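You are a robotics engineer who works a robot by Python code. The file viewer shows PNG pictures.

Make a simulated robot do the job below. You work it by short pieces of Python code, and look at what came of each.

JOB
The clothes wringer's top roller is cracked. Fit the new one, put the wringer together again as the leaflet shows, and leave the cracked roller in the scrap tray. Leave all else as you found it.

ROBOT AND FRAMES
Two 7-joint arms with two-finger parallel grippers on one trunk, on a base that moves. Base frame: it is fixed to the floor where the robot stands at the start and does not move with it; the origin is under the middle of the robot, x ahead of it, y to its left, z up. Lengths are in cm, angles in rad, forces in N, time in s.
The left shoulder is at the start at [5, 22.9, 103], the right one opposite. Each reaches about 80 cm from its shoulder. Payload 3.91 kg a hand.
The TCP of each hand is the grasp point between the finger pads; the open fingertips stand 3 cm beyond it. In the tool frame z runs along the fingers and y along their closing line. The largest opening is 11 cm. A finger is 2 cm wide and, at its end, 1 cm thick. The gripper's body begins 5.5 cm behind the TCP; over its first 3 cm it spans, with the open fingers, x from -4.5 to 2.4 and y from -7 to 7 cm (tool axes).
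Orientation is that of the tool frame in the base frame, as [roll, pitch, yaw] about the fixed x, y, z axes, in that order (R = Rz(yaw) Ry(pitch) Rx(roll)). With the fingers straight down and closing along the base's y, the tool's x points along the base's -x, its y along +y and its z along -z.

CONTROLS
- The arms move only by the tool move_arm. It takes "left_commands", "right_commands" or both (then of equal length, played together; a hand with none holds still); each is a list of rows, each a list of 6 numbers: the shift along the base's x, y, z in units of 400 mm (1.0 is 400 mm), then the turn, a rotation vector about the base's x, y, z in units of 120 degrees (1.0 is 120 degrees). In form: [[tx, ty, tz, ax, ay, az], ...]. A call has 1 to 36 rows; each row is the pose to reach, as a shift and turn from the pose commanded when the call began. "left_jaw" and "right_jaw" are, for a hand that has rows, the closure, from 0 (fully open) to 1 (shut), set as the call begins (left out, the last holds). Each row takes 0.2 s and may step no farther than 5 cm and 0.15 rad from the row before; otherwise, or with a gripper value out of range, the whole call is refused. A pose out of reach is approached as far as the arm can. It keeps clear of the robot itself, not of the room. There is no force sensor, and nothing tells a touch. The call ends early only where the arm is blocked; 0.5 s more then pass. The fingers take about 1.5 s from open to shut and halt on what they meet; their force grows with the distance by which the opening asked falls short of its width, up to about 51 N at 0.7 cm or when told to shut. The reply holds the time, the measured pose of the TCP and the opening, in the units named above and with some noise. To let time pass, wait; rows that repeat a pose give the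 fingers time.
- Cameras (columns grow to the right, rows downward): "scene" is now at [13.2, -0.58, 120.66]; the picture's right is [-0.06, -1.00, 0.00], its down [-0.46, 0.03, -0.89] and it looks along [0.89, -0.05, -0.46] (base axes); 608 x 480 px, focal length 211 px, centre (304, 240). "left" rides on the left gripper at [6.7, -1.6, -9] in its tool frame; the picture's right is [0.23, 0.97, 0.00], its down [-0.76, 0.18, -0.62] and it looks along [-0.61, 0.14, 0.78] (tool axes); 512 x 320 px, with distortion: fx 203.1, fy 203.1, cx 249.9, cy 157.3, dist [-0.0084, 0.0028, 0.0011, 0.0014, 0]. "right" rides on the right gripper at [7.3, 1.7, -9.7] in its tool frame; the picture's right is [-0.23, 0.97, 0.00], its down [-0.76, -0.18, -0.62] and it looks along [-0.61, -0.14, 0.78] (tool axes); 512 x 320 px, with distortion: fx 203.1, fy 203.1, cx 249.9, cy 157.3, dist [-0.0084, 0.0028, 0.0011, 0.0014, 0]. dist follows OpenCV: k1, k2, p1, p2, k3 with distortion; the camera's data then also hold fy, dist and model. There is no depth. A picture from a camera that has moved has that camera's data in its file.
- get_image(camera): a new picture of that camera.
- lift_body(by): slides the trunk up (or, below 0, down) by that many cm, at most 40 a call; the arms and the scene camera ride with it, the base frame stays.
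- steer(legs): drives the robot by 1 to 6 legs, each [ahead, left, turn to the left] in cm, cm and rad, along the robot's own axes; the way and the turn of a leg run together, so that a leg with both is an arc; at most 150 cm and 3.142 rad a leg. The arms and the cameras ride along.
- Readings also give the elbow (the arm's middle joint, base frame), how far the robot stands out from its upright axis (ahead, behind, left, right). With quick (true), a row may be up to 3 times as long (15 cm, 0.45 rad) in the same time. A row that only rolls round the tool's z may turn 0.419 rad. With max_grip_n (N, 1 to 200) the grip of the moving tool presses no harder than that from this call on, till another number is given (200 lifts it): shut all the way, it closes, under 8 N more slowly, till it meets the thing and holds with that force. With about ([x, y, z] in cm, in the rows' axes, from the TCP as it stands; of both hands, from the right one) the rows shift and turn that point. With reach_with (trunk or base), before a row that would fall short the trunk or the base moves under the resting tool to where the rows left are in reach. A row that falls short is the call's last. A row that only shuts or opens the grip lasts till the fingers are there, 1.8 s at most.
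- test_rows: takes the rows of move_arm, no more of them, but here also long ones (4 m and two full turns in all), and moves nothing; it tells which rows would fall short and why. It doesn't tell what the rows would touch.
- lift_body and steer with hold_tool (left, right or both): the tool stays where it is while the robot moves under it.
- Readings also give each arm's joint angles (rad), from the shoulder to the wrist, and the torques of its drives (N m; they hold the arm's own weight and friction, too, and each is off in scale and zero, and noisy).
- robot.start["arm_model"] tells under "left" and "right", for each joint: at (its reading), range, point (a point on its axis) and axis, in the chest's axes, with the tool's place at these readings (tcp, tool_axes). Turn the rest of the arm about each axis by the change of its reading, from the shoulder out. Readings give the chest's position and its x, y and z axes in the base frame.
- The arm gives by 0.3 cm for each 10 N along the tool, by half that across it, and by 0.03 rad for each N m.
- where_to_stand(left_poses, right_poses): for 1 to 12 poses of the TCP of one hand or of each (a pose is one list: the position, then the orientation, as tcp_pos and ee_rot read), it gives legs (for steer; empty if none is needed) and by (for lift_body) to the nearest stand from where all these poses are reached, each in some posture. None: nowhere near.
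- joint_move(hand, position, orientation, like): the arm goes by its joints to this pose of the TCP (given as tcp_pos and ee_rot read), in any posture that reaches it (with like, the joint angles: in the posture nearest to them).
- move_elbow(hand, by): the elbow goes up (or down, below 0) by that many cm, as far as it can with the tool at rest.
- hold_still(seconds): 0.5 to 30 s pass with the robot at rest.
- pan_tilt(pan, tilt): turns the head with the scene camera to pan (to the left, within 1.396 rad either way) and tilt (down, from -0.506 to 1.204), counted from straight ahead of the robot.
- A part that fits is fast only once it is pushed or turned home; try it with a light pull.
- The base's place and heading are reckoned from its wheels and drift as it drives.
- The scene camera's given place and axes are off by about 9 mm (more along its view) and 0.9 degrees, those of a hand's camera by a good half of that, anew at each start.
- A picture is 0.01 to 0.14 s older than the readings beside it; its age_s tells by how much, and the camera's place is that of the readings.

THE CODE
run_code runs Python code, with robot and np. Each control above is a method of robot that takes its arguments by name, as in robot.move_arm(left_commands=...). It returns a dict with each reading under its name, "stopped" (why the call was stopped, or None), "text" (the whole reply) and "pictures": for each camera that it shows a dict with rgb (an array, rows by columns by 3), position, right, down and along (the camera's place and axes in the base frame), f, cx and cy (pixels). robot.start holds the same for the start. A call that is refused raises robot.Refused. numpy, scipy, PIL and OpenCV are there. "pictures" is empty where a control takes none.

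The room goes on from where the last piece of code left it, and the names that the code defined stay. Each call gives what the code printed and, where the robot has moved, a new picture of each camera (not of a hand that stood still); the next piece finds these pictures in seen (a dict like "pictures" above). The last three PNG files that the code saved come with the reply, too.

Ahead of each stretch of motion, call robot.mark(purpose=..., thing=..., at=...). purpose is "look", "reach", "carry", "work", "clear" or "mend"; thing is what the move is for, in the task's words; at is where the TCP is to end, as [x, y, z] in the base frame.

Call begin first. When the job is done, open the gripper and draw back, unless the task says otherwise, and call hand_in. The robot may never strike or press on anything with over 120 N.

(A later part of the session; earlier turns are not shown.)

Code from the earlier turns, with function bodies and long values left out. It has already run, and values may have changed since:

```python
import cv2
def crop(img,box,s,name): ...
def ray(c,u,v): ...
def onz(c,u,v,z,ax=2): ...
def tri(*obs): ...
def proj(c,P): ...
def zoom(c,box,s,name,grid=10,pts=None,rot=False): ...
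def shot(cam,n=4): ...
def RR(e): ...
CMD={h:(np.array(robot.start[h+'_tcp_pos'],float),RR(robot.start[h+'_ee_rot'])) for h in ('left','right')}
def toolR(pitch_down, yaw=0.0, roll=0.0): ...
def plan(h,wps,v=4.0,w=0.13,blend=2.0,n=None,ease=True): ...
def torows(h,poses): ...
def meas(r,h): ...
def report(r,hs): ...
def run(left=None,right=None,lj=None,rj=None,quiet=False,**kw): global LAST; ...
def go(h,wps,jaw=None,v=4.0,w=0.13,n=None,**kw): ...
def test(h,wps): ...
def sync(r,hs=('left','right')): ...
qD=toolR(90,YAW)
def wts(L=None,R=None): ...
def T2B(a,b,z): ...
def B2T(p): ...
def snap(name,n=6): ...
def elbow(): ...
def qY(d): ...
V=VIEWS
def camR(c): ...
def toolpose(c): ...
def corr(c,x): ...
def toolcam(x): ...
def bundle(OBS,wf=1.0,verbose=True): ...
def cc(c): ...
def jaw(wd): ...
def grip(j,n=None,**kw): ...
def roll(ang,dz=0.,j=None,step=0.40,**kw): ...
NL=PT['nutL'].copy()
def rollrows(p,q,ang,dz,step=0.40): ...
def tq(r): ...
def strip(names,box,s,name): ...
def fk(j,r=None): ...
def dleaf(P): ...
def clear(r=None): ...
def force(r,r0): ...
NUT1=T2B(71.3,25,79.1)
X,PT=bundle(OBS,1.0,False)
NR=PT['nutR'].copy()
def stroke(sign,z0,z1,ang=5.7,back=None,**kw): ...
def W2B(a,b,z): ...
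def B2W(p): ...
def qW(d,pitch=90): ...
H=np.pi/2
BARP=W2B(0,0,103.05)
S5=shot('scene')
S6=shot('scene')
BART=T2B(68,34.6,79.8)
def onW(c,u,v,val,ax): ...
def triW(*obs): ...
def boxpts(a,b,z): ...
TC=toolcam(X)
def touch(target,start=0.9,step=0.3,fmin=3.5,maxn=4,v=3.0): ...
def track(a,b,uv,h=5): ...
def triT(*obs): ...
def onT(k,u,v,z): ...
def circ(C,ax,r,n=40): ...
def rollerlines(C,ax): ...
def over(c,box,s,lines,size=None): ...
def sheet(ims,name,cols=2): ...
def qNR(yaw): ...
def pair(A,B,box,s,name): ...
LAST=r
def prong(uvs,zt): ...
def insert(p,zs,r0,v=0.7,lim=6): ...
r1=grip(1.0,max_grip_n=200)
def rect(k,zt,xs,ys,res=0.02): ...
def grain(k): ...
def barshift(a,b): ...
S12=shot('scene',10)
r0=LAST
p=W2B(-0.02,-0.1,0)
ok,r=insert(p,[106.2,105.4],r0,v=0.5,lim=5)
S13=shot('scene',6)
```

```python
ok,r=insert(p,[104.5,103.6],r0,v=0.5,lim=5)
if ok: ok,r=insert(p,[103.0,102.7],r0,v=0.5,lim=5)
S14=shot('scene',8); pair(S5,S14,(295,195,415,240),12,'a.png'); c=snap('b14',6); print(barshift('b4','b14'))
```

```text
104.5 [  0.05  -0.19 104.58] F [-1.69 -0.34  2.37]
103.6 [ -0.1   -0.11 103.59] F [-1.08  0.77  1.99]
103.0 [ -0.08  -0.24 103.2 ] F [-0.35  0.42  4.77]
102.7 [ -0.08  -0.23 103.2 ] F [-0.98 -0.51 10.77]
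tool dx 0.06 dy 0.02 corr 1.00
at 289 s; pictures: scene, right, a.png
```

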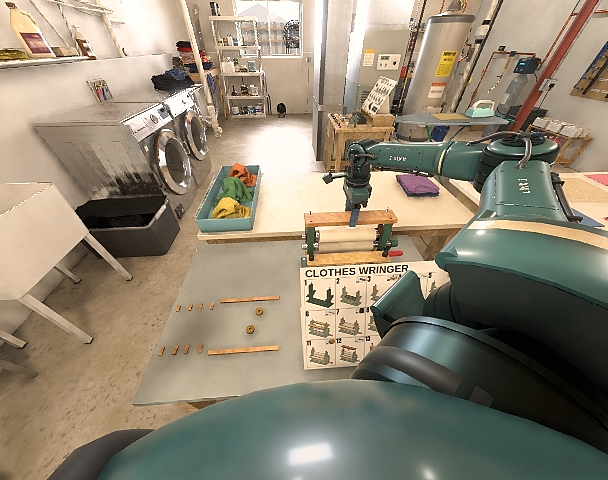

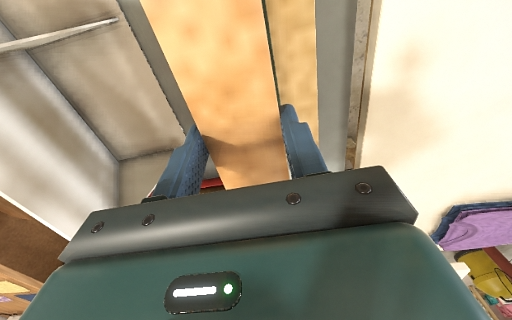

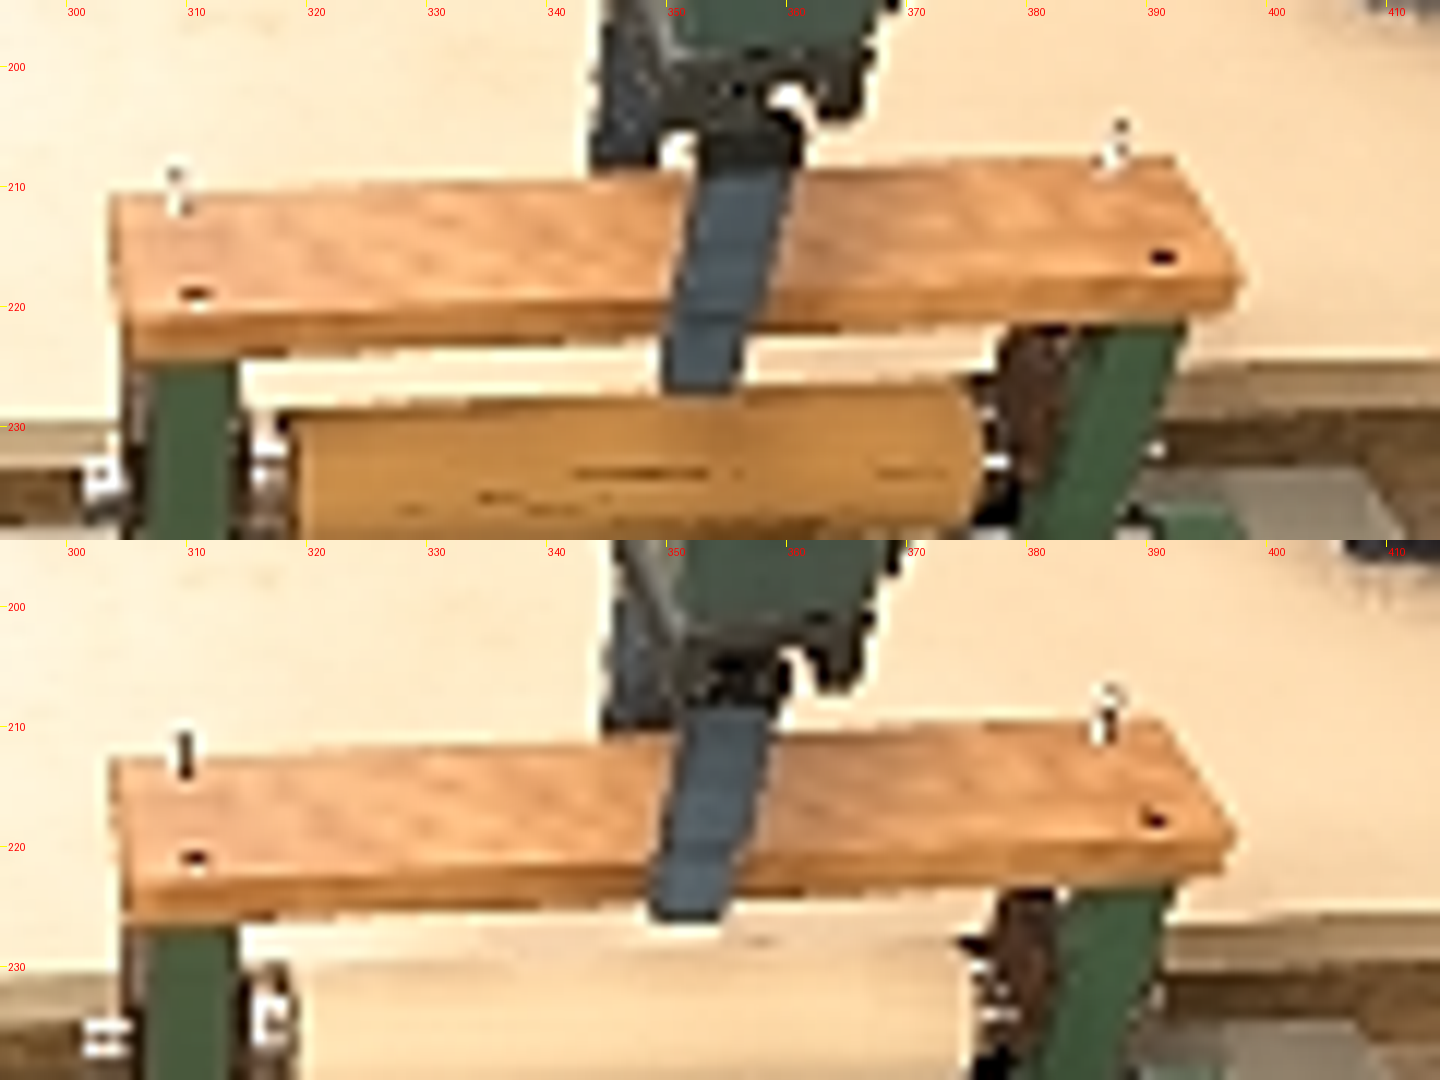

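```python
robot.mark(purpose='clear',thing='top bar',at=list(BARP+[0,0,6]))
r=grip(jaw(7.2),quiet=True)
r=go('right',[(BARP+[0,0,6],None)],v=3,quiet=True)
robot.mark(purpose='reach',thing='left nut',at=list(NUT1))
r=go('right',[(T2B(84,12,109),qY(-H)),(T2B(72,25,102),None),(NUT1+[0,0,9],None)],jaw=jaw(4.0),v=4); clear(); print(B2T(r['right_tcp_pos']))
c=snap('u1',6); zoom(c,(160,40,330,150),7,'a.png',pts=proj(cc(c),[PT['nut1']]))
```

```text
right tcp [73.05 19.01 88.  ] err [-0.12  0.15 -0.1 ] roterr [-0.007, -0.001, 0.001] w 4.02 j [ 1.47  0.56 -2.1   1.55 -1.66  0.99  0.13] tq [15.15  0.71  6.5  -0.16  0.07 -0.01 -0.02]
t 294.9 stopped None chest [24.76, 8.03, 127.44]
S [ 42.03  -4.86 127.44] E [ 72.47   0.07 123.7 ] W [ 71.14  25.07 107.05] axis-to-leaflet upper 22.4 fore 12.5
[71.17 25.14 88.  ]
at 295 s; pictures: scene, right, a.png
```

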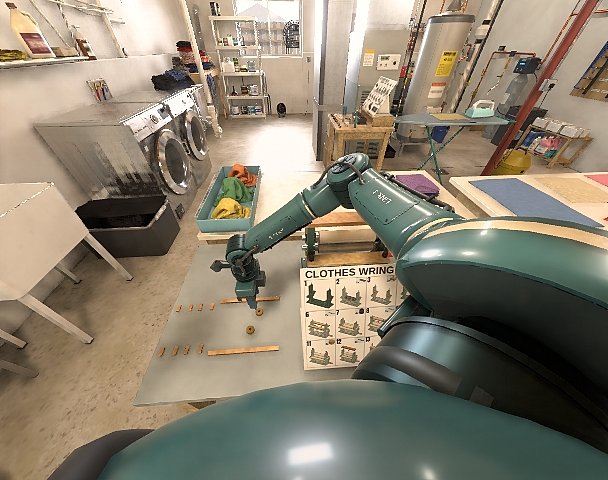

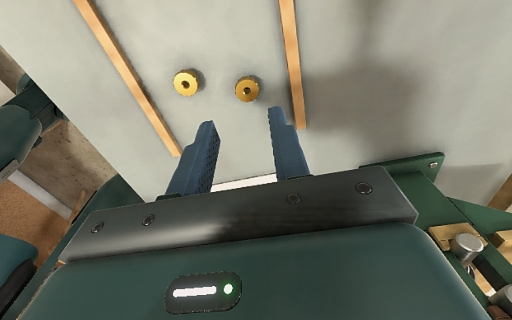

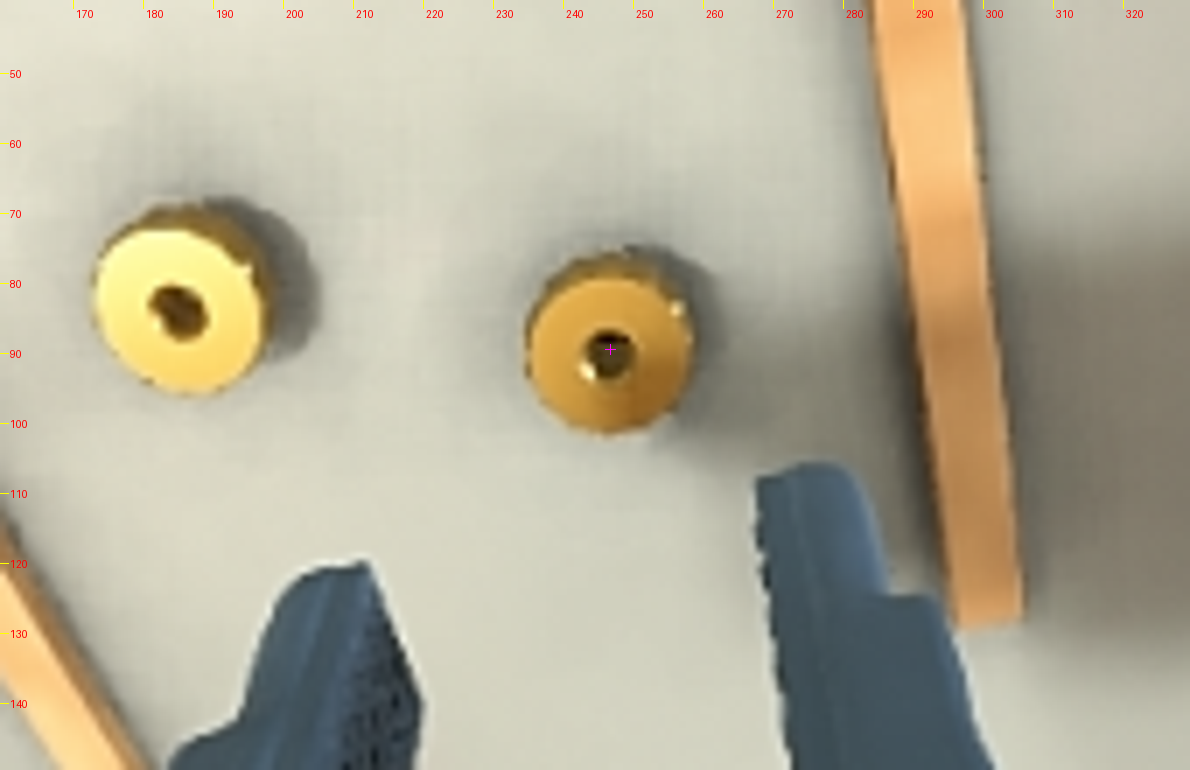

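```python
r=robot.move_elbow(hand='right',by=6); LAST=r; clear()
r=go('right',[(T2B(71.35,24.9,79.3),None)],v=2.5); clear()
r1=grip(1.0); c=snap('u2',6); print(B2T(r1['right_tcp_pos']))
print('nut in hand vs n6/t3',track('t3','u2',(242,134),8))
robot.mark(purpose='carry',thing='left nut',at=[NL[0],NL[1],105.3])
r=go('right',[(T2B(72.5,25,101),qY(-1.1)),(T2B(85,16,110),qY(-0.2)),([NL[0],NL[1],109],qY(0.55))],w=0.14); clear()
c=snap('u3',10)
sheet([over(V[k],(205,80,280,155),7,[]) for k in ('u2','n9','u3')],'a.png',3)
```

```text
S [ 42.09  -4.67 127.7 ] E [ 71.52   5.12 129.35] W [ 71.22  25.23 106.99] axis-to-leaflet upper 27.6 fore 14.3
right tcp [73.27 18.66 79.33] err [ 0.06 -0.09  0.03] roterr [-0.002, -0.002, -0.001] w 4.02 j [ 1.34  0.41 -2.25  1.3  -1.6   0.78  0.08] tq [14.68 -0.2   5.13 -0.98  0.06 -0.06 -0.1 ]
t 297.6 stopped None chest [24.91, 8.33, 127.75]
S [ 42.16  -4.54 127.75] E [ 70.91   4.13 119.85] W [71.37 25.09 98.29] axis-to-leaflet upper 18.3 fore 8.0
right tcp [73.21 18.71 79.37] err [ 0.   -0.04  0.07] roterr [-0.004, -0.002, -0.001] w 2.29 j [ 1.34  0.41 -2.25  1.3  -1.6   0.78  0.08] tq [14.58 -0.14  5.27 -0.63  0.16 -0.01 -0.08]
t 298.3 stopped None chest [24.91, 8.32, 127.75]
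[71.36 24.86 79.37]
nut in hand vs n6/t3 (-0.25, -2.25, 0.96)
right tcp [ 92.28  -0.88 108.97] err [-0.04 -0.02 -0.03] roterr [0.001, -0.002, -0.0] w 2.29 j [ 1.85  1.04 -2.    1.28 -1.38  1.44 -2.82] tq [14.08 -2.56  6.94 -1.57  0.08 -0.02 -0.03]
t 302.6 stopped None chest [24.83, 8.19, 127.66]
S [ 42.09  -4.69 127.66] E [ 71.26 -14.6  131.64] W [ 92.     6.85 128.03] axis-to-leaflet upper 29.5 fore 30.0
at 303 s; pictures: scene, right, a.png
```

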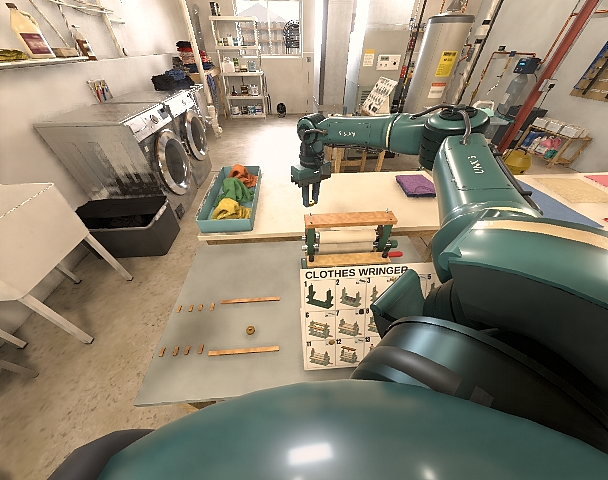

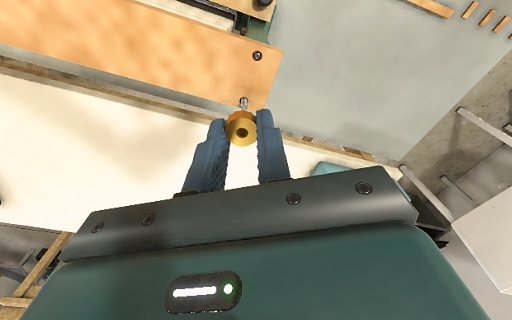

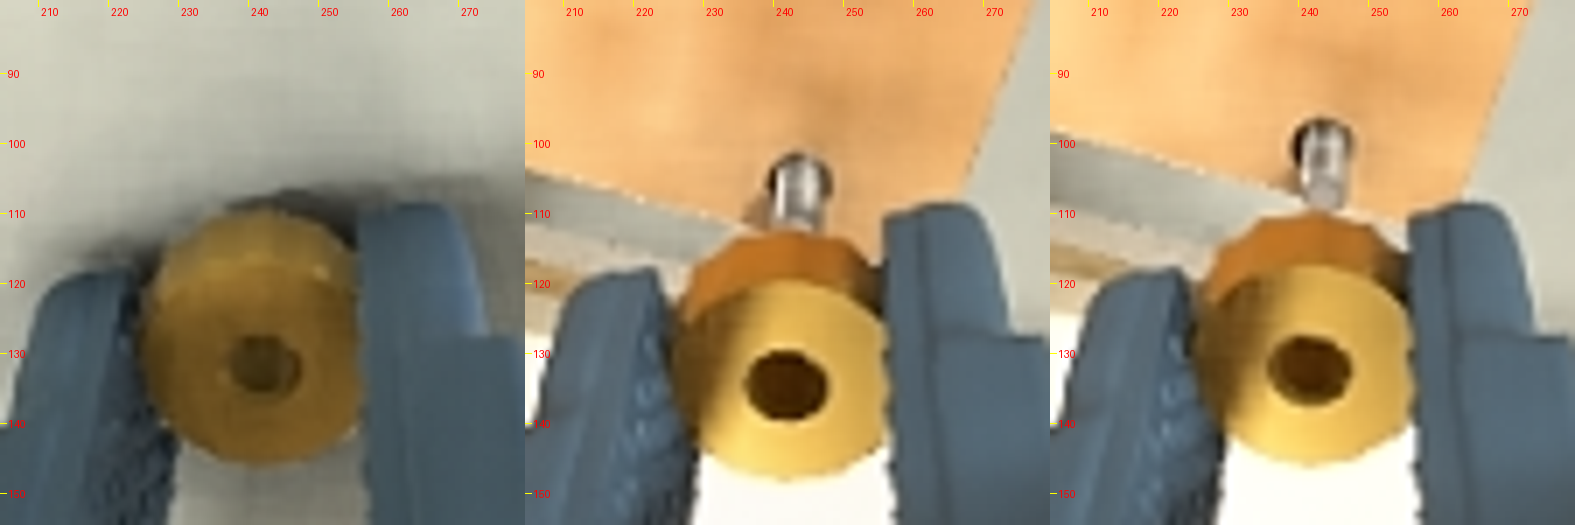

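```python
print('stud',onz(TC,243.6,107.3,6.24),'hole',onz(TC,243.5,100.5,7.43),'nut',onz(TC,241.5,132.4,2.0))
r0=LAST; p=CMD['right'][0].copy()
ok,r=insert(p,[106.5,105.8],r0,v=0.9,lim=5)
if ok: ok,r=insert(p,[105.3],r0,v=0.5,lim=5)
c=snap('u4',8); strip(['n8','nn3','nn4','u4'],(215,100,270,155),7,'a.png')
```

```text
stud [-0.04  0.03  6.24] hole [0.08 0.02 7.43] nut [0.05 0.01 2.  ]
106.5 [  2.02  12.81 106.57] F [0.86 0.78 0.18]
105.8 [  1.87  13.02 105.87] F [ 0.16 -1.01  1.85]
105.3 [  2.01  12.9  105.57] F [3.7  0.03 3.46]
at 305 s; pictures: scene, right, a.png
```

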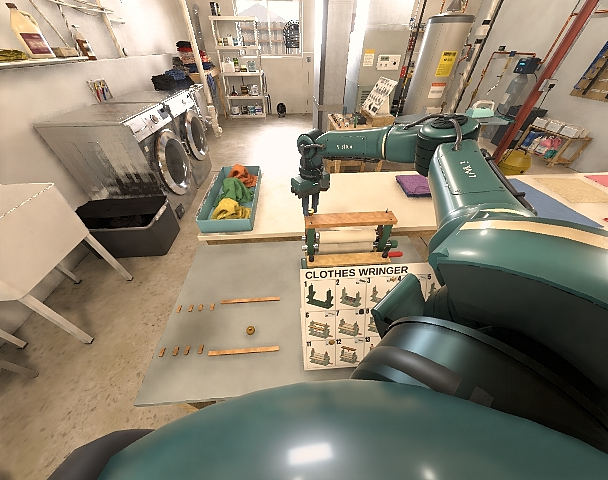

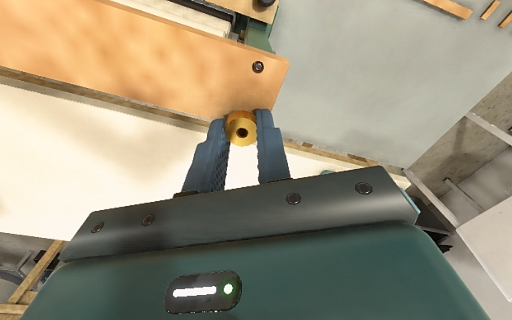

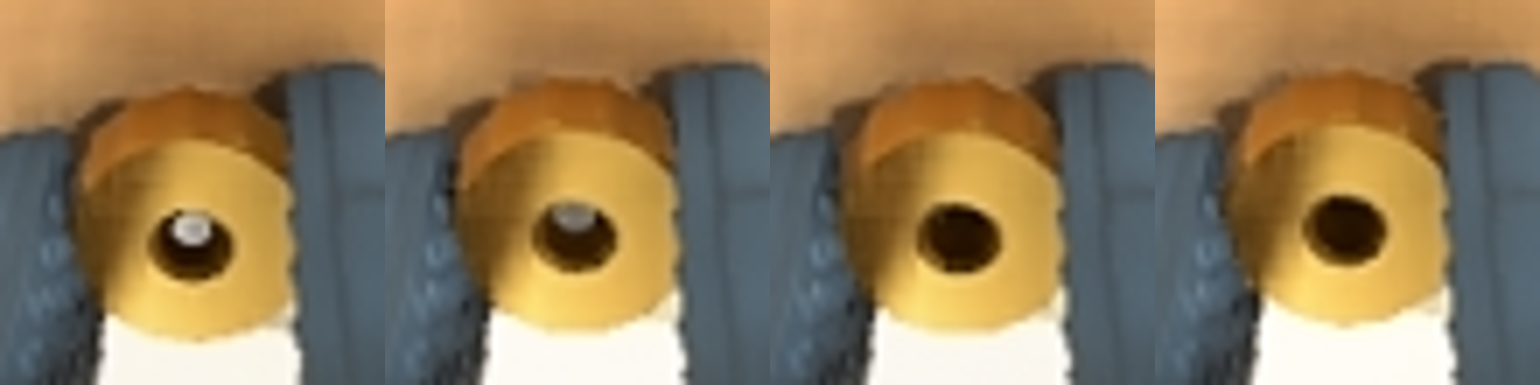

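```python
robot.mark(purpose='work',thing='left nut',at=[NL[0],NL[1],104.85])
r=roll(-5.7,-0.15); snap('u5')
r,F=stroke(-1,105.3,105.1); snap('u6')
r,F=stroke(-1,105.2,105.0); snap('u7')
strip(['u4','u5','u6','u7'],(215,100,270,155),7,'a.png'); strip(['nn4','nn3','n8','n7'],(215,100,270,155),7,'b.png')
```

```text
right tcp [ 92.34  -0.87 105.35] err [ 0.02 -0.01  0.2 ] roterr [0.004, -0.004, -0.005] w 2.29 j [ 1.88  1.   -2.18  1.27 -1.3   1.29  2.86] tq [11.09 -4.21  5.43 -1.24  0.47 -0.14  0.  ]
t 308.6 stopped None chest [24.78, 8.25, 127.55]
t 316.8 z0 105.30 [92.26, -1.01, 105.2] w 2.38 | z1 105.10 [92.3, -0.92, 105.18] w 2.31 F [-4.37 -2.82  5.73] tq [12.09 -3.78  6.17 -1.72  0.3  -0.01 -0.08] j7 -2.819 2.866 rerr -0.003
t 324.7 z0 105.20 [92.25, -0.99, 105.15] w 2.41 | z1 105.00 [92.22, -0.98, 105.11] w 2.28 F [-1.54 -3.89  8.09] tq [10.76 -3.33  5.47 -0.82  0.59  0.3   0.  ] j7 -2.815 2.875 rerr -0.006
at 325 s; pictures: scene, right, a.png, b.png
```

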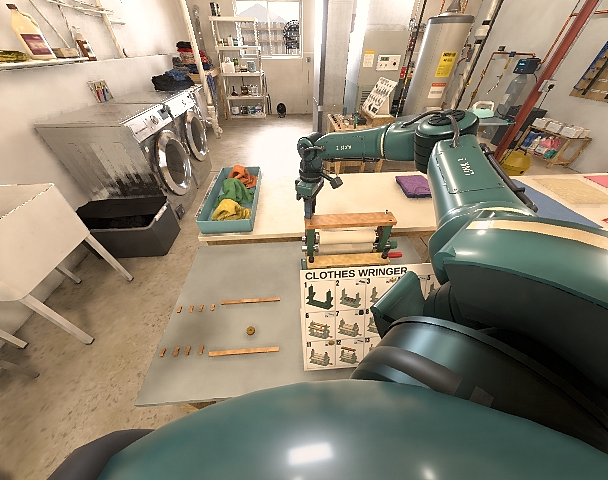

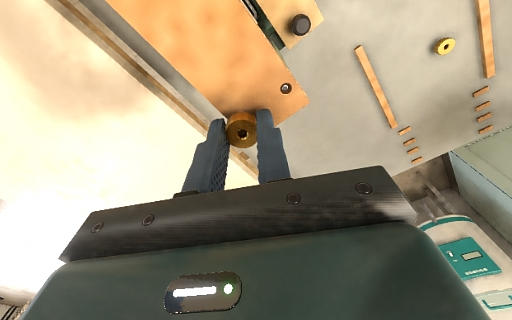

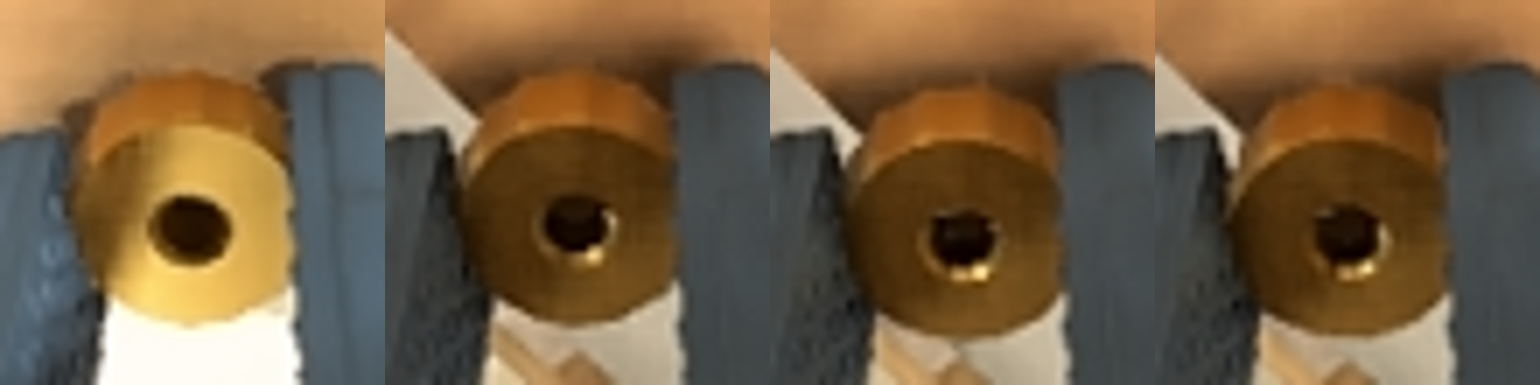

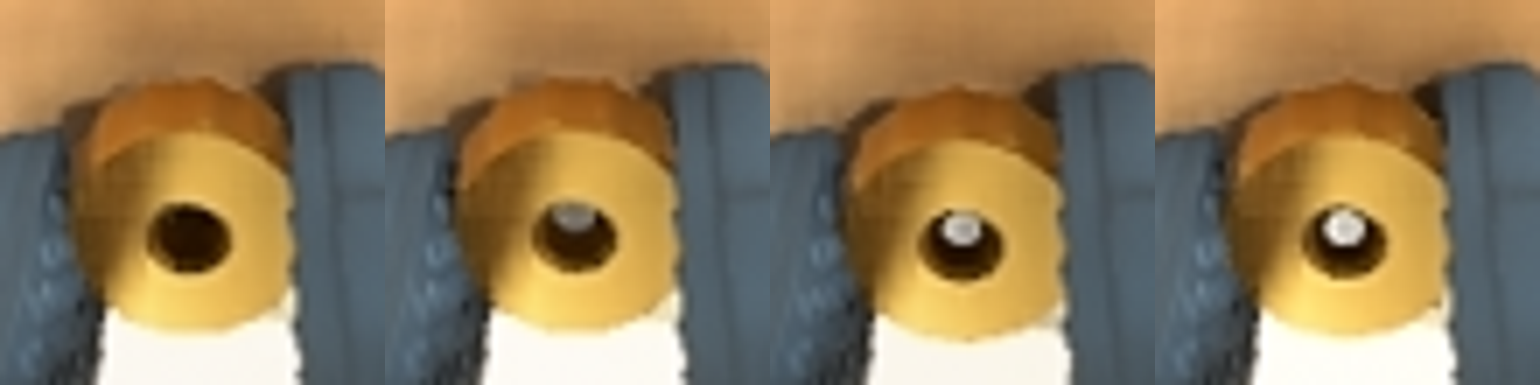

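```python
def regrip(z0,name,ang=5.7,**kw):
    p,q=CMD['right']; r0=run(right=rollrows(p,q,ang,z0-p[2]),rj=jaw(3.5),quiet=True); r1=grip(1.0,quiet=True,**kw); snap(name); return r1
def turn(ang,dz,r1):
    p,q=CMD['right']; r=run(right=rollrows(p,q,ang,dz,step=0.4 if abs(ang)>2 else 0.25),quiet=True)
    e=(meas(r,'right')[1]*CMD['right'][1].inv()).as_rotvec()[2]
    print('j7',r['right_joint angles'][6],'tq7',tq(r)[6],'lag %.3f'%e,'tcp',r['right_tcp_pos'],'w',r['right_width'],'F',force(r,r1),r['stopped']); return r,e
r1=regrip(105.1,'u8'); r,e=turn(-4.7,-0.12,r1); snap('u9')
if abs(tq(r)[6])<0.3: r,e=turn(-1.0,-0.03,r1); snap('u10')
strip(['n8','u8','n7'],(215,100,270,155),9,'a.png')
```

```text
j7 1.871 tq7 -0.04 lag -0.004 tcp [92.3, -0.98, 105.01] w 2.3 F [-1.84  1.31  1.72] None
j7 2.866 tq7 -0.04 lag -0.002 tcp [92.3, -0.99, 104.99] w 2.3 F [-1.99 -0.44  1.09] None
at 333 s; pictures: scene, a.png
```

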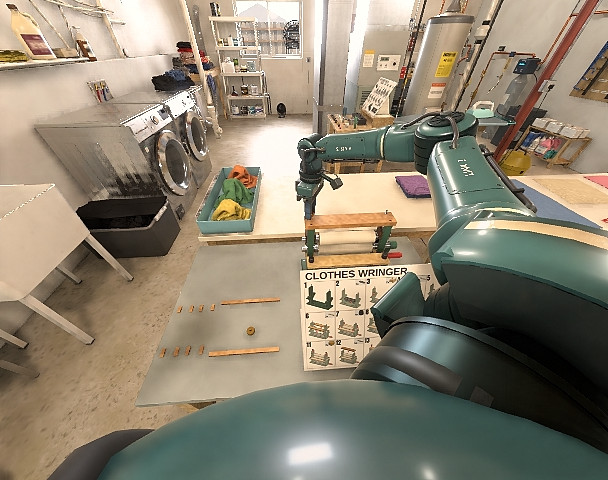

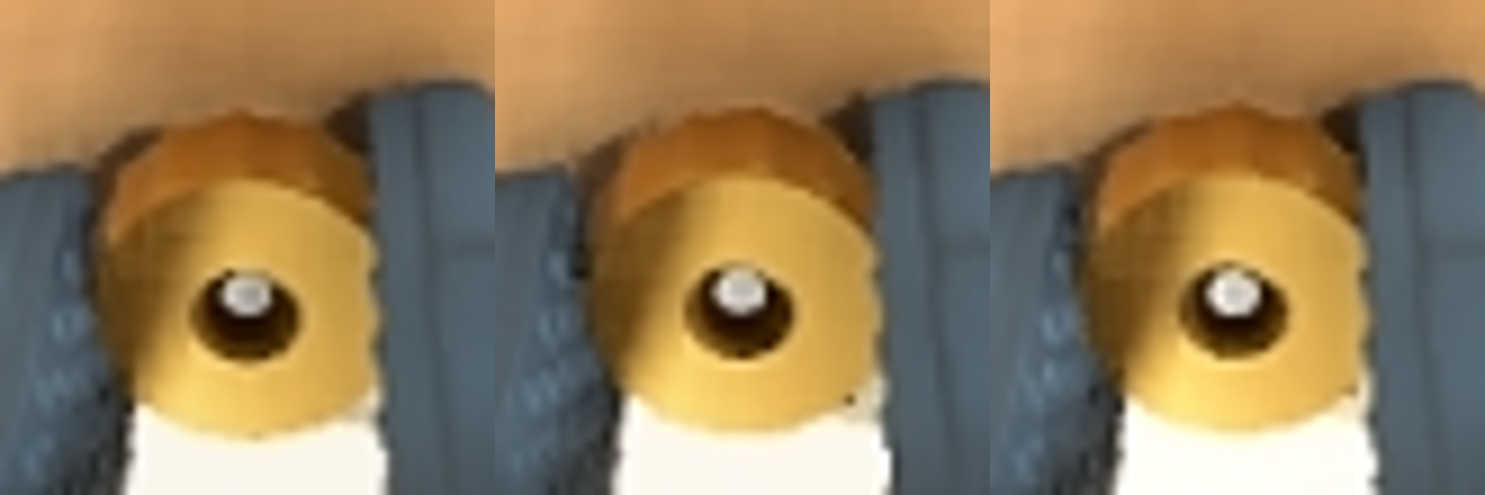

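```python
r1=regrip(104.95,'u11',ang=4.2); print('tq7 at rest',tq(r1)[6])
tot=0
for a in [1.4]+[0.4]*7:
    r,e=turn(-a,-0.016*a,r1); tot+=a
    if abs(tq(r)[6]-tq(r1)[6])>0.25 or abs(e)>0.02 or r['stopped']: break
print('turned',tot); snap('u12')
strip(['u11','u12','n6'],(215,100,270,155),9,'a.png')
```

```text
tq7 at rest -0.1
j7 0.075 tq7 -0.03 lag 0.002 tcp [92.31, -0.83, 104.84] w 2.46 F [ 0.68 -0.1  -0.4 ] None
j7 0.478 tq7 -0.05 lag -0.002 tcp [92.32, -0.84, 104.83] w 2.46 F [-0.78 -0.19  0.35] None
j7 0.88 tq7 -0.03 lag -0.002 tcp [92.32, -0.85, 104.83] w 2.46 F [ 0.82 -1.02 -0.34] None
j7 1.283 tq7 -0.01 lag -0.003 tcp [92.31, -0.86, 104.82] w 2.45 F [ 0.48 -3.26  1.58] None
j7 1.674 tq7 0.02 lag -0.002 tcp [92.19, -0.93, 104.91] w 2.31 F [-2.74 -1.79  2.33] None
j7 2.072 tq7 0.07 lag 0.002 tcp [92.23, -0.91, 104.91] w 2.31 F [-2.13 -1.57  1.72] None
j7 2.471 tq7 0.06 lag -0.001 tcp [92.45, -0.81, 104.88] w 2.31 F [-1.45  1.22  1.  ] None
j7 2.869 tq7 0.15 lag 0.001 tcp [92.48, -0.82, 104.88] w 2.31 F [ 1.54  0.93 -0.16] None
turned 4.199999999999999
at 345 s; pictures: scene, a.png
```

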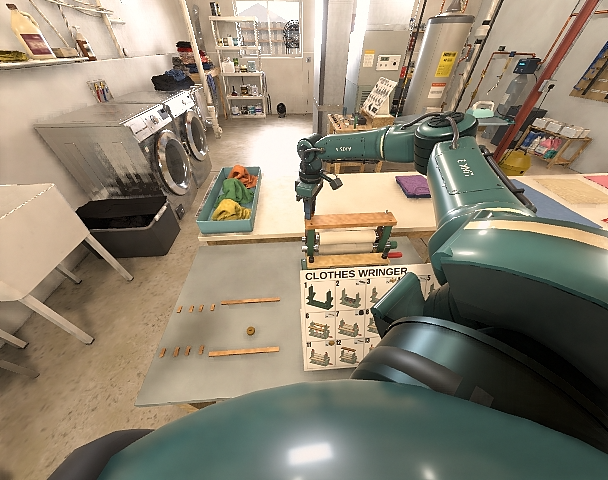

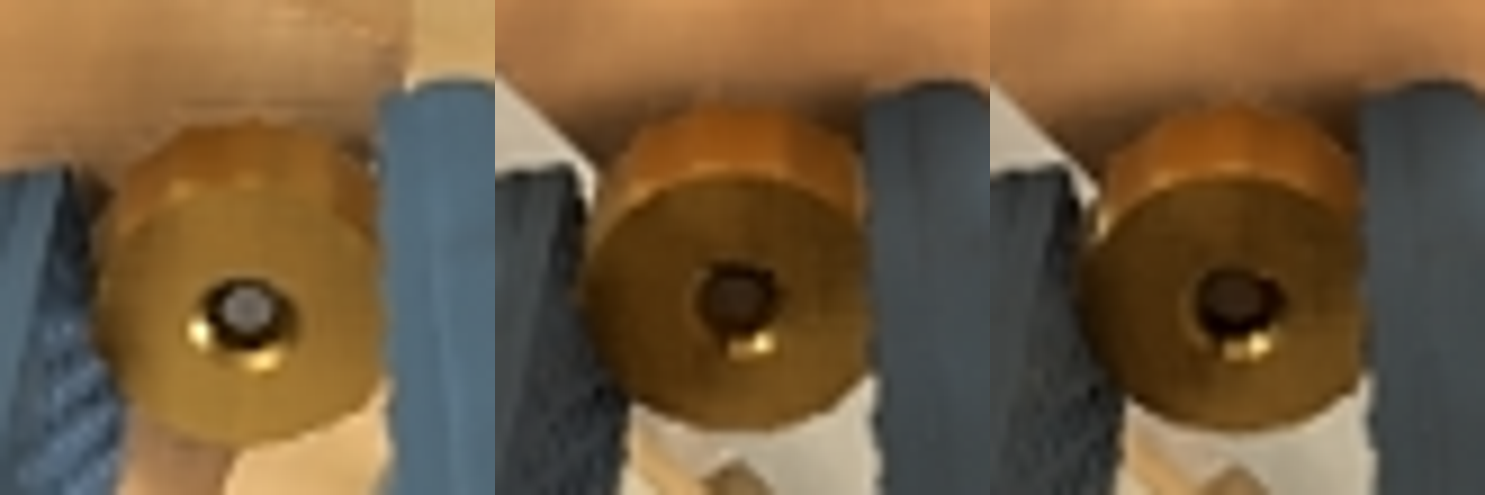

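```python
r1=regrip(104.87,'u13',ang=3.2); print('tq7 at rest',tq(r1)[6])
tot=0
for a in [0.4]*8:
    r,e=turn(-a,0,r1); tot+=a
    if tq(r)[6]>0.42 or abs(e)>0.025 or r['stopped']: break
print('turned',tot); snap('u14')
strip(['u13','u14','n6'],(215,100,270,155),9,'a.png')
```

```text
tq7 at rest -0.04
j7 0.075 tq7 0.17 lag 0.001 tcp [92.36, -0.79, 104.77] w 2.3 F [ 0.09  0.89 -2.19] None
j7 0.473 tq7 0.2 lag 0.006 tcp [92.37, -0.82, 104.77] w 2.3 F [-0.42  0.56 -2.17] None
j7 0.871 tq7 0.25 lag 0.008 tcp [92.29, -1.0, 104.81] w 2.3 F [ 0.88  1.35 -3.02] None
j7 1.272 tq7 0.36 lag 0.009 tcp [92.27, -1.02, 104.81] w 2.3 F [ 0.01  0.86 -0.57] None
j7 1.663 tq7 0.36 lag 0.012 tcp [92.25, -1.02, 104.8] w 2.31 F [-0.87 -1.04 -1.61] None
j7 2.059 tq7 0.38 lag 0.012 tcp [92.28, -0.95, 104.81] w 2.32 F [-2.97  1.01 -2.88] None
j7 2.459 tq7 0.51 lag 0.015 tcp [92.27, -0.92, 104.83] w 2.41 F [-5.66 -0.74  1.24] None
turned 2.8
at 355 s; pictures: scene, right, a.png
```

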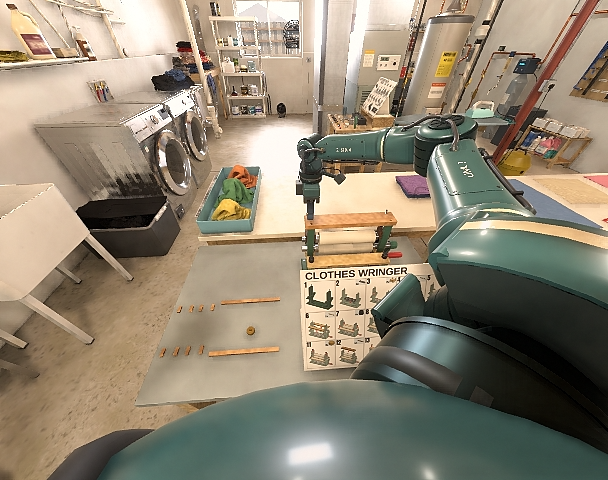

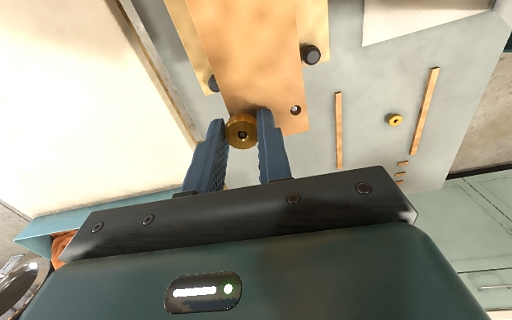

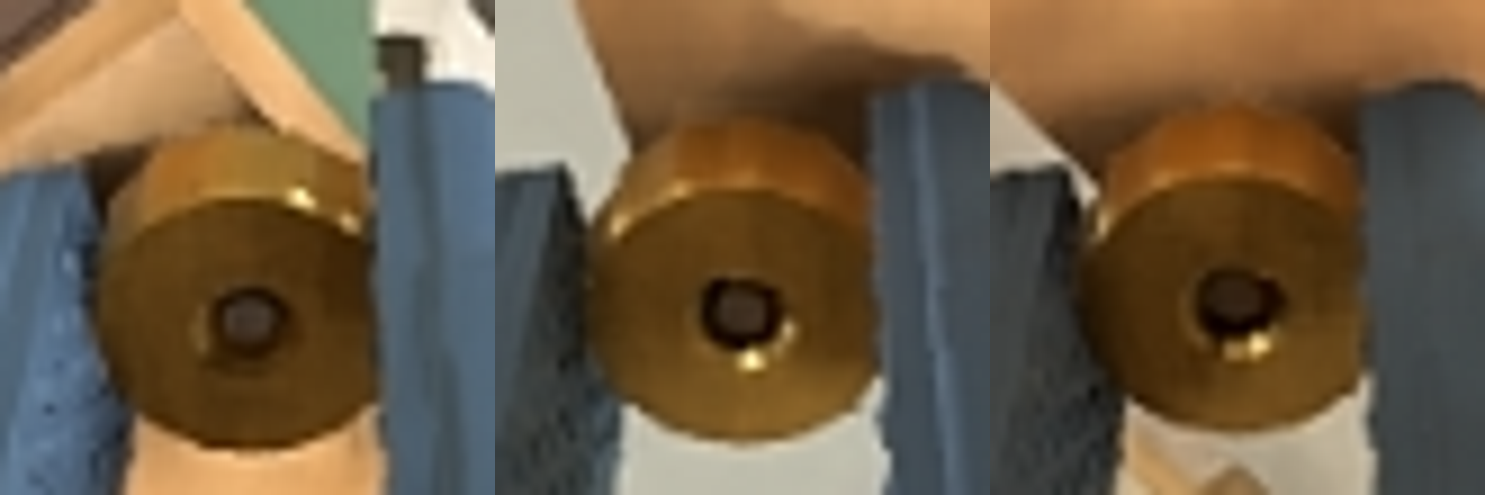

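```python
robot.mark(purpose='clear',thing='left nut',at=[NL[0],NL[1],110])
r=grip(jaw(4.0),quiet=True); p,q=CMD['right']; print('d now',(q*qD.inv()).as_rotvec()[2])
r=go('right',[([p[0],p[1],109],None)],v=2.5,quiet=True); c=snap('u15',8); zoom(c,(190,60,330,150),8,'b.png')
NUT2=T2B(65.3,26.95,79.25)
robot.mark(purpose='reach',thing='right nut',at=list(NUT2))
r=go('right',[(T2B(83,17,109),qY(-3.7)),(T2B(68,27,104),qY(-2.5)),(NUT2+[0,0,9],qY(-1.57))],w=0.145); clear(); print(B2T(r['right_tcp_pos']))
c=snap('v1',6); zoom(c,(160,40,330,150),7,'a.png',pts=proj(cc(c),[T2B(65.3,26.95,77.46)]))
```

```text
d now 1.5331853071795865
right tcp [67.21 21.18 88.34] err [-0.14 -0.13  0.09] roterr [0.002, 0.003, 0.0] w 4.03 j [ 1.46  0.47 -2.11  1.66 -1.74  0.99  0.35] tq [13.97  0.59  6.72 -0.17  0.15 -0.01 -0.04]
t 361.7 stopped None chest [24.68, 8.28, 128.08]
S [ 41.93  -4.61 128.08] E [ 71.84   2.71 124.01] W [ 65.13  26.82 107.34] axis-to-leaflet upper 22.6 fore 13.8
[65.17 26.81 88.34]
at 362 s; pictures: scene, right, b.png, a.png
```

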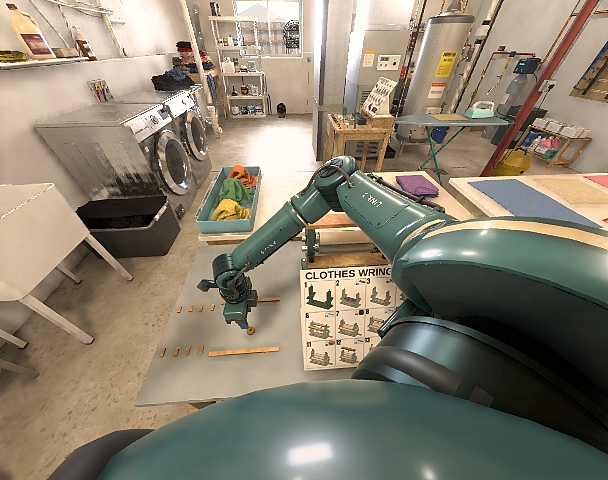

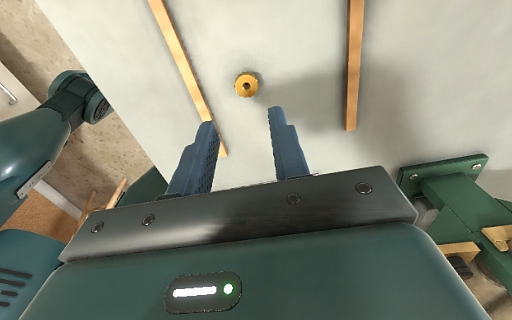

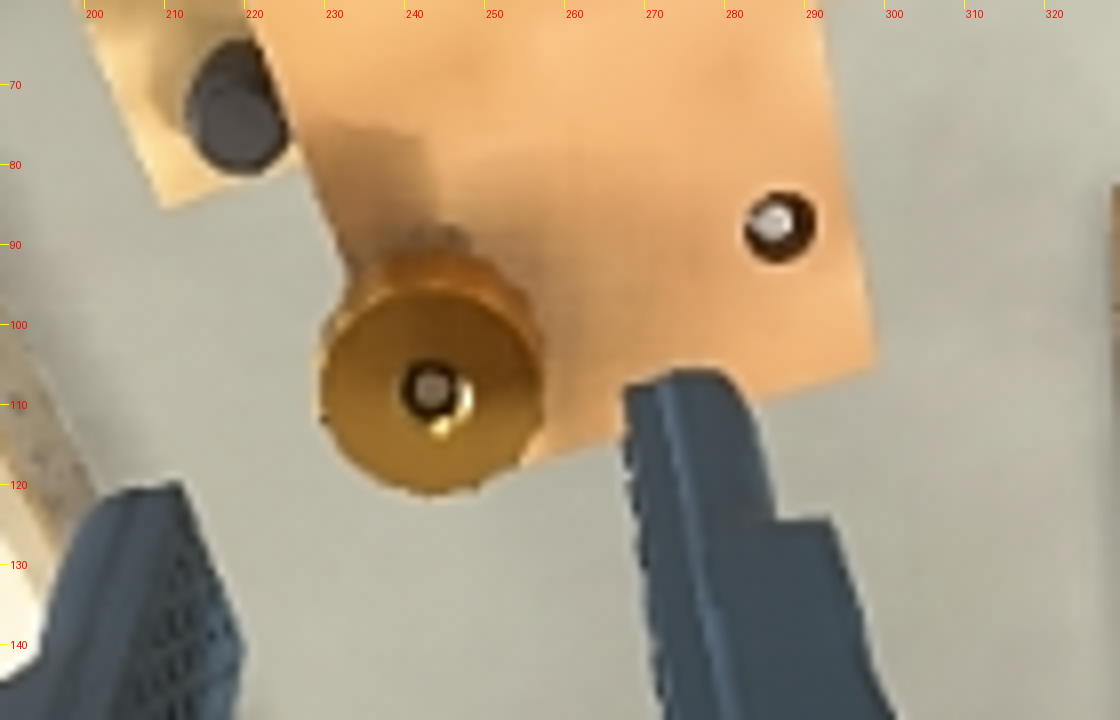

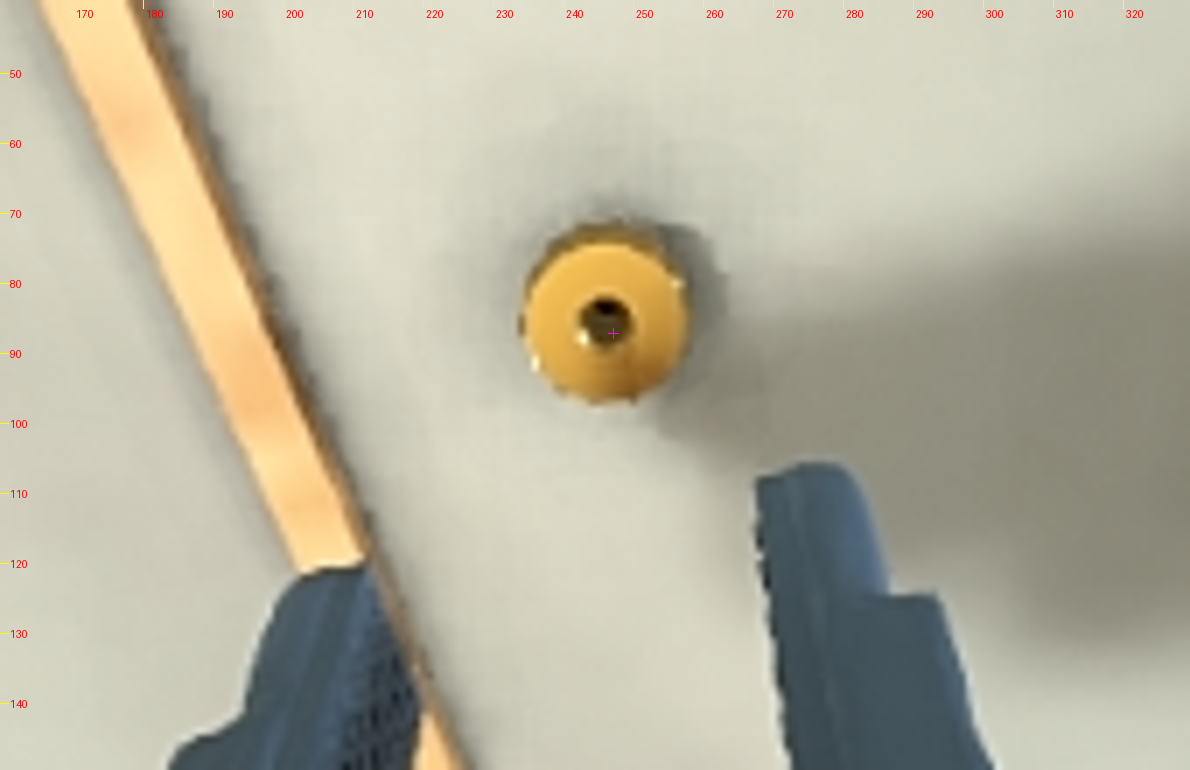

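```python
N2=onT('v1',245.8,85.4,77.46); print(N2)
r=robot.move_elbow(hand='right',by=6); LAST=r; clear()
r=go('right',[(T2B(N2[0]+0.03,N2[1],79.25),None)],v=2.5); clear()
r1=grip(1.0); c=snap('v2',6); print(B2T(r1['right_tcp_pos']),'nut in hand',track('t3','v2',(242,134),8))
robot.mark(purpose='carry',thing='right nut',at=[NR[0],NR[1],105.3])
r=go('right',[(T2B(67,27,101),qY(-1.3)),(T2B(79,17,110),qY(-0.9)),(T2B(88,-8,111),qY(-0.3)),([NR[0],NR[1],109.3],qY(0.05))],w=0.14); clear()
c=snap('v3',10)
sheet([over(V[k],(205,80,280,155),7,[]) for k in ('u3','m9','v3')],'a.png',3)
```

```text
[65.21 27.16 77.46]
S [ 42.07  -4.69 127.82] E [ 71.93   3.28 124.76] W [ 65.29  26.76 107.19] axis-to-leaflet upper 23.3 fore 14.0
right tcp [67.22 21.37 79.21] err [-0.09 -0.15 -0.04] roterr [-0.002, -0.003, -0.004] w 4.03 j [ 1.29  0.35 -2.19  1.4  -1.77  0.84  0.31] tq [14.49 -0.13  5.67  0.09  0.05 -0.04 -0.05]
t 363.9 stopped None chest [24.81, 8.19, 127.83]
S [ 42.07  -4.69 127.83] E [ 69.89   5.54 118.55] W [65.09 27.09 98.13] axis-to-leaflet upper 17.0 fore 8.7
right tcp [67.21 21.37 79.22] err [-0.1  -0.15 -0.03] roterr [-0.0, -0.004, -0.004] w 2.34 j [ 1.29  0.35 -2.19  1.4  -1.77  0.84  0.31] tq [14.01 -0.06  5.68  0.05  0.2   0.03 -0.05]
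t 364.7 stopped None chest [24.81, 8.19, 127.82]
[65.15 27.   79.22] nut in hand (0.0, 0.0, 0.95)
right tcp [ 90.84 -26.84 109.42] err [ 0.06 -0.09  0.12] roterr [-0.003, -0.003, -0.002] w 2.34 j [ 1.93  1.52 -1.94  1.2  -1.55  1.56 -2.85] tq [ 7.39 -6.12  7.24 -0.84  0.08  0.18 -0.06]
t 369.4 stopped None chest [24.85, 8.24, 127.96]
S [ 42.11  -4.64 127.96] E [ 63.75 -26.91 128.44] W [ 92.74 -18.96 128.25] axis-to-leaflet upper 27.4 fore 26.8
at 369 s; pictures: scene, right, a.png
```

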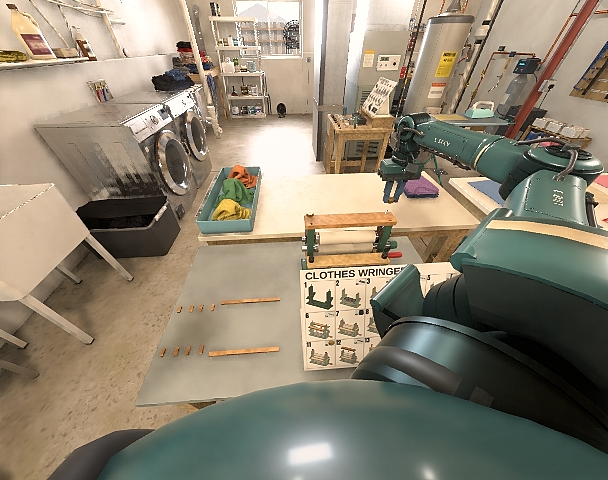

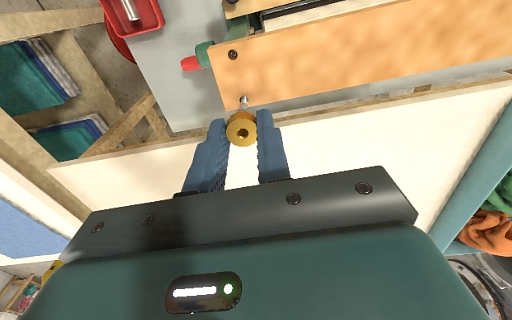

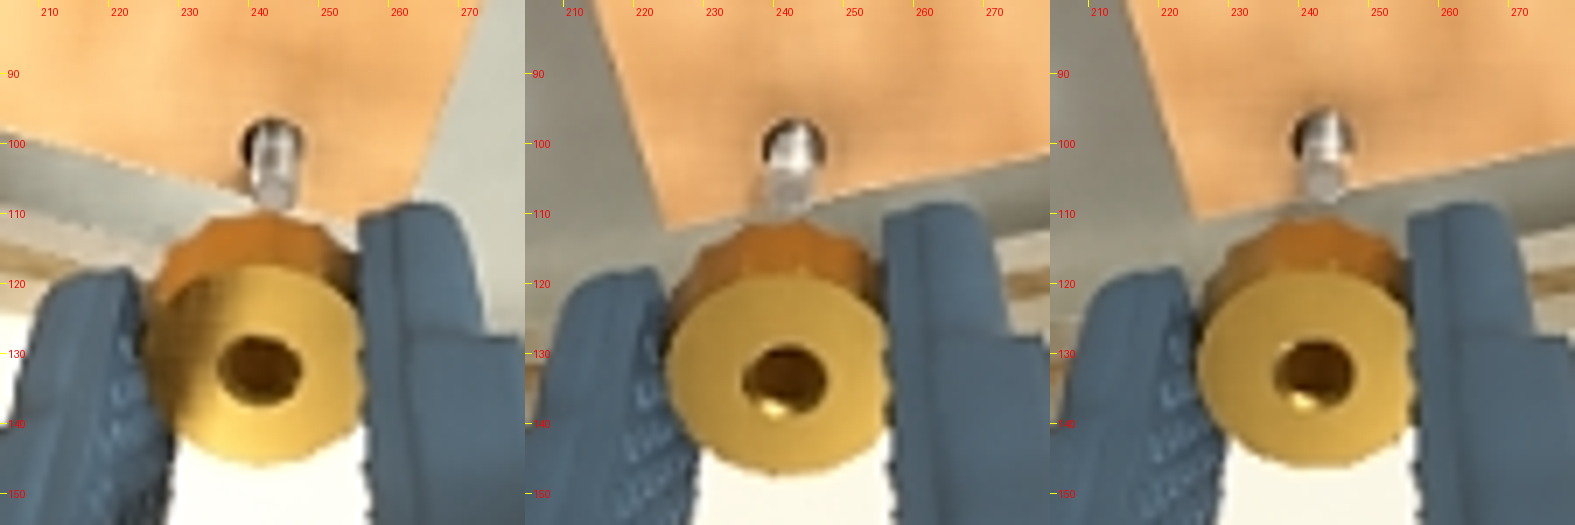

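```python
print('stud',onz(TC,243.7,105.7,6.6),'nut',onz(TC,242.1,133,1.87))
r0=LAST; p=CMD['right'][0].copy()
ok,r=insert(p,[106.4,105.7],r0,v=0.9,lim=5)
if ok:
    ok,r=insert(p,[105.15],r0,v=0.5,lim=5); snap('v4')
    robot.mark(purpose='work',thing='right nut',at=[NR[0],NR[1],104.85])
    r=roll(-5.7,-0.12); snap('v5')
    r1=regrip(105.28,'v6'); r,e=turn(-5.7,-0.17,r1)
    r1=regrip(105.19,'v7'); r,e=turn(-5.7,-0.17,r1)
    r1=regrip(105.1,'v8'); clear()
    strip(['v4','v6','v7','v8'],(215,100,270,155),7,'a.png'); strip(['mm4','mm3','m5','m4'],(215,100,270,155),7,'b.png')
```

```text
stud [-0.05  0.03  6.6 ] nut [0.07 0.07 1.87]
106.4 [  1.89 -13.06 106.52] F [-1.28  1.01  3.19]
105.7 [  1.92 -13.02 105.62] F [ 0.89 -1.02 -0.56]
105.15 [  1.91 -13.02 105.61] F [ 0.16 -2.37 11.69]
right tcp [ 90.74 -27.   105.54] err [-0.04 -0.25  0.51] roterr [-0.004, -0.006, 0.002] w 2.34 j [ 1.52  1.52 -1.64  1.19 -1.53  1.45  2.84] tq [ 4.18 -1.79  4.47  0.52  0.67 -0.25  0.  ]
t 375.7 stopped None chest [24.77, 8.23, 128.0]
j7 2.84 tq7 -0.01 lag -0.002 tcp [90.67, -26.95, 105.15] w 2.3 F [ 3.07  0.23 -1.2 ] None
j7 2.845 tq7 -0.01 lag -0.004 tcp [90.57, -26.87, 105.2] w 2.28 F [ 3.15 -0.05  1.09] None
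S [ 42.18  -4.7  128.  ] E [ 63.89 -26.84 126.22] W [ 92.84 -18.98 124.09] axis-to-leaflet upper 25.2 fore 24.2
at 397 s; pictures: scene, right, a.png, b.png
```

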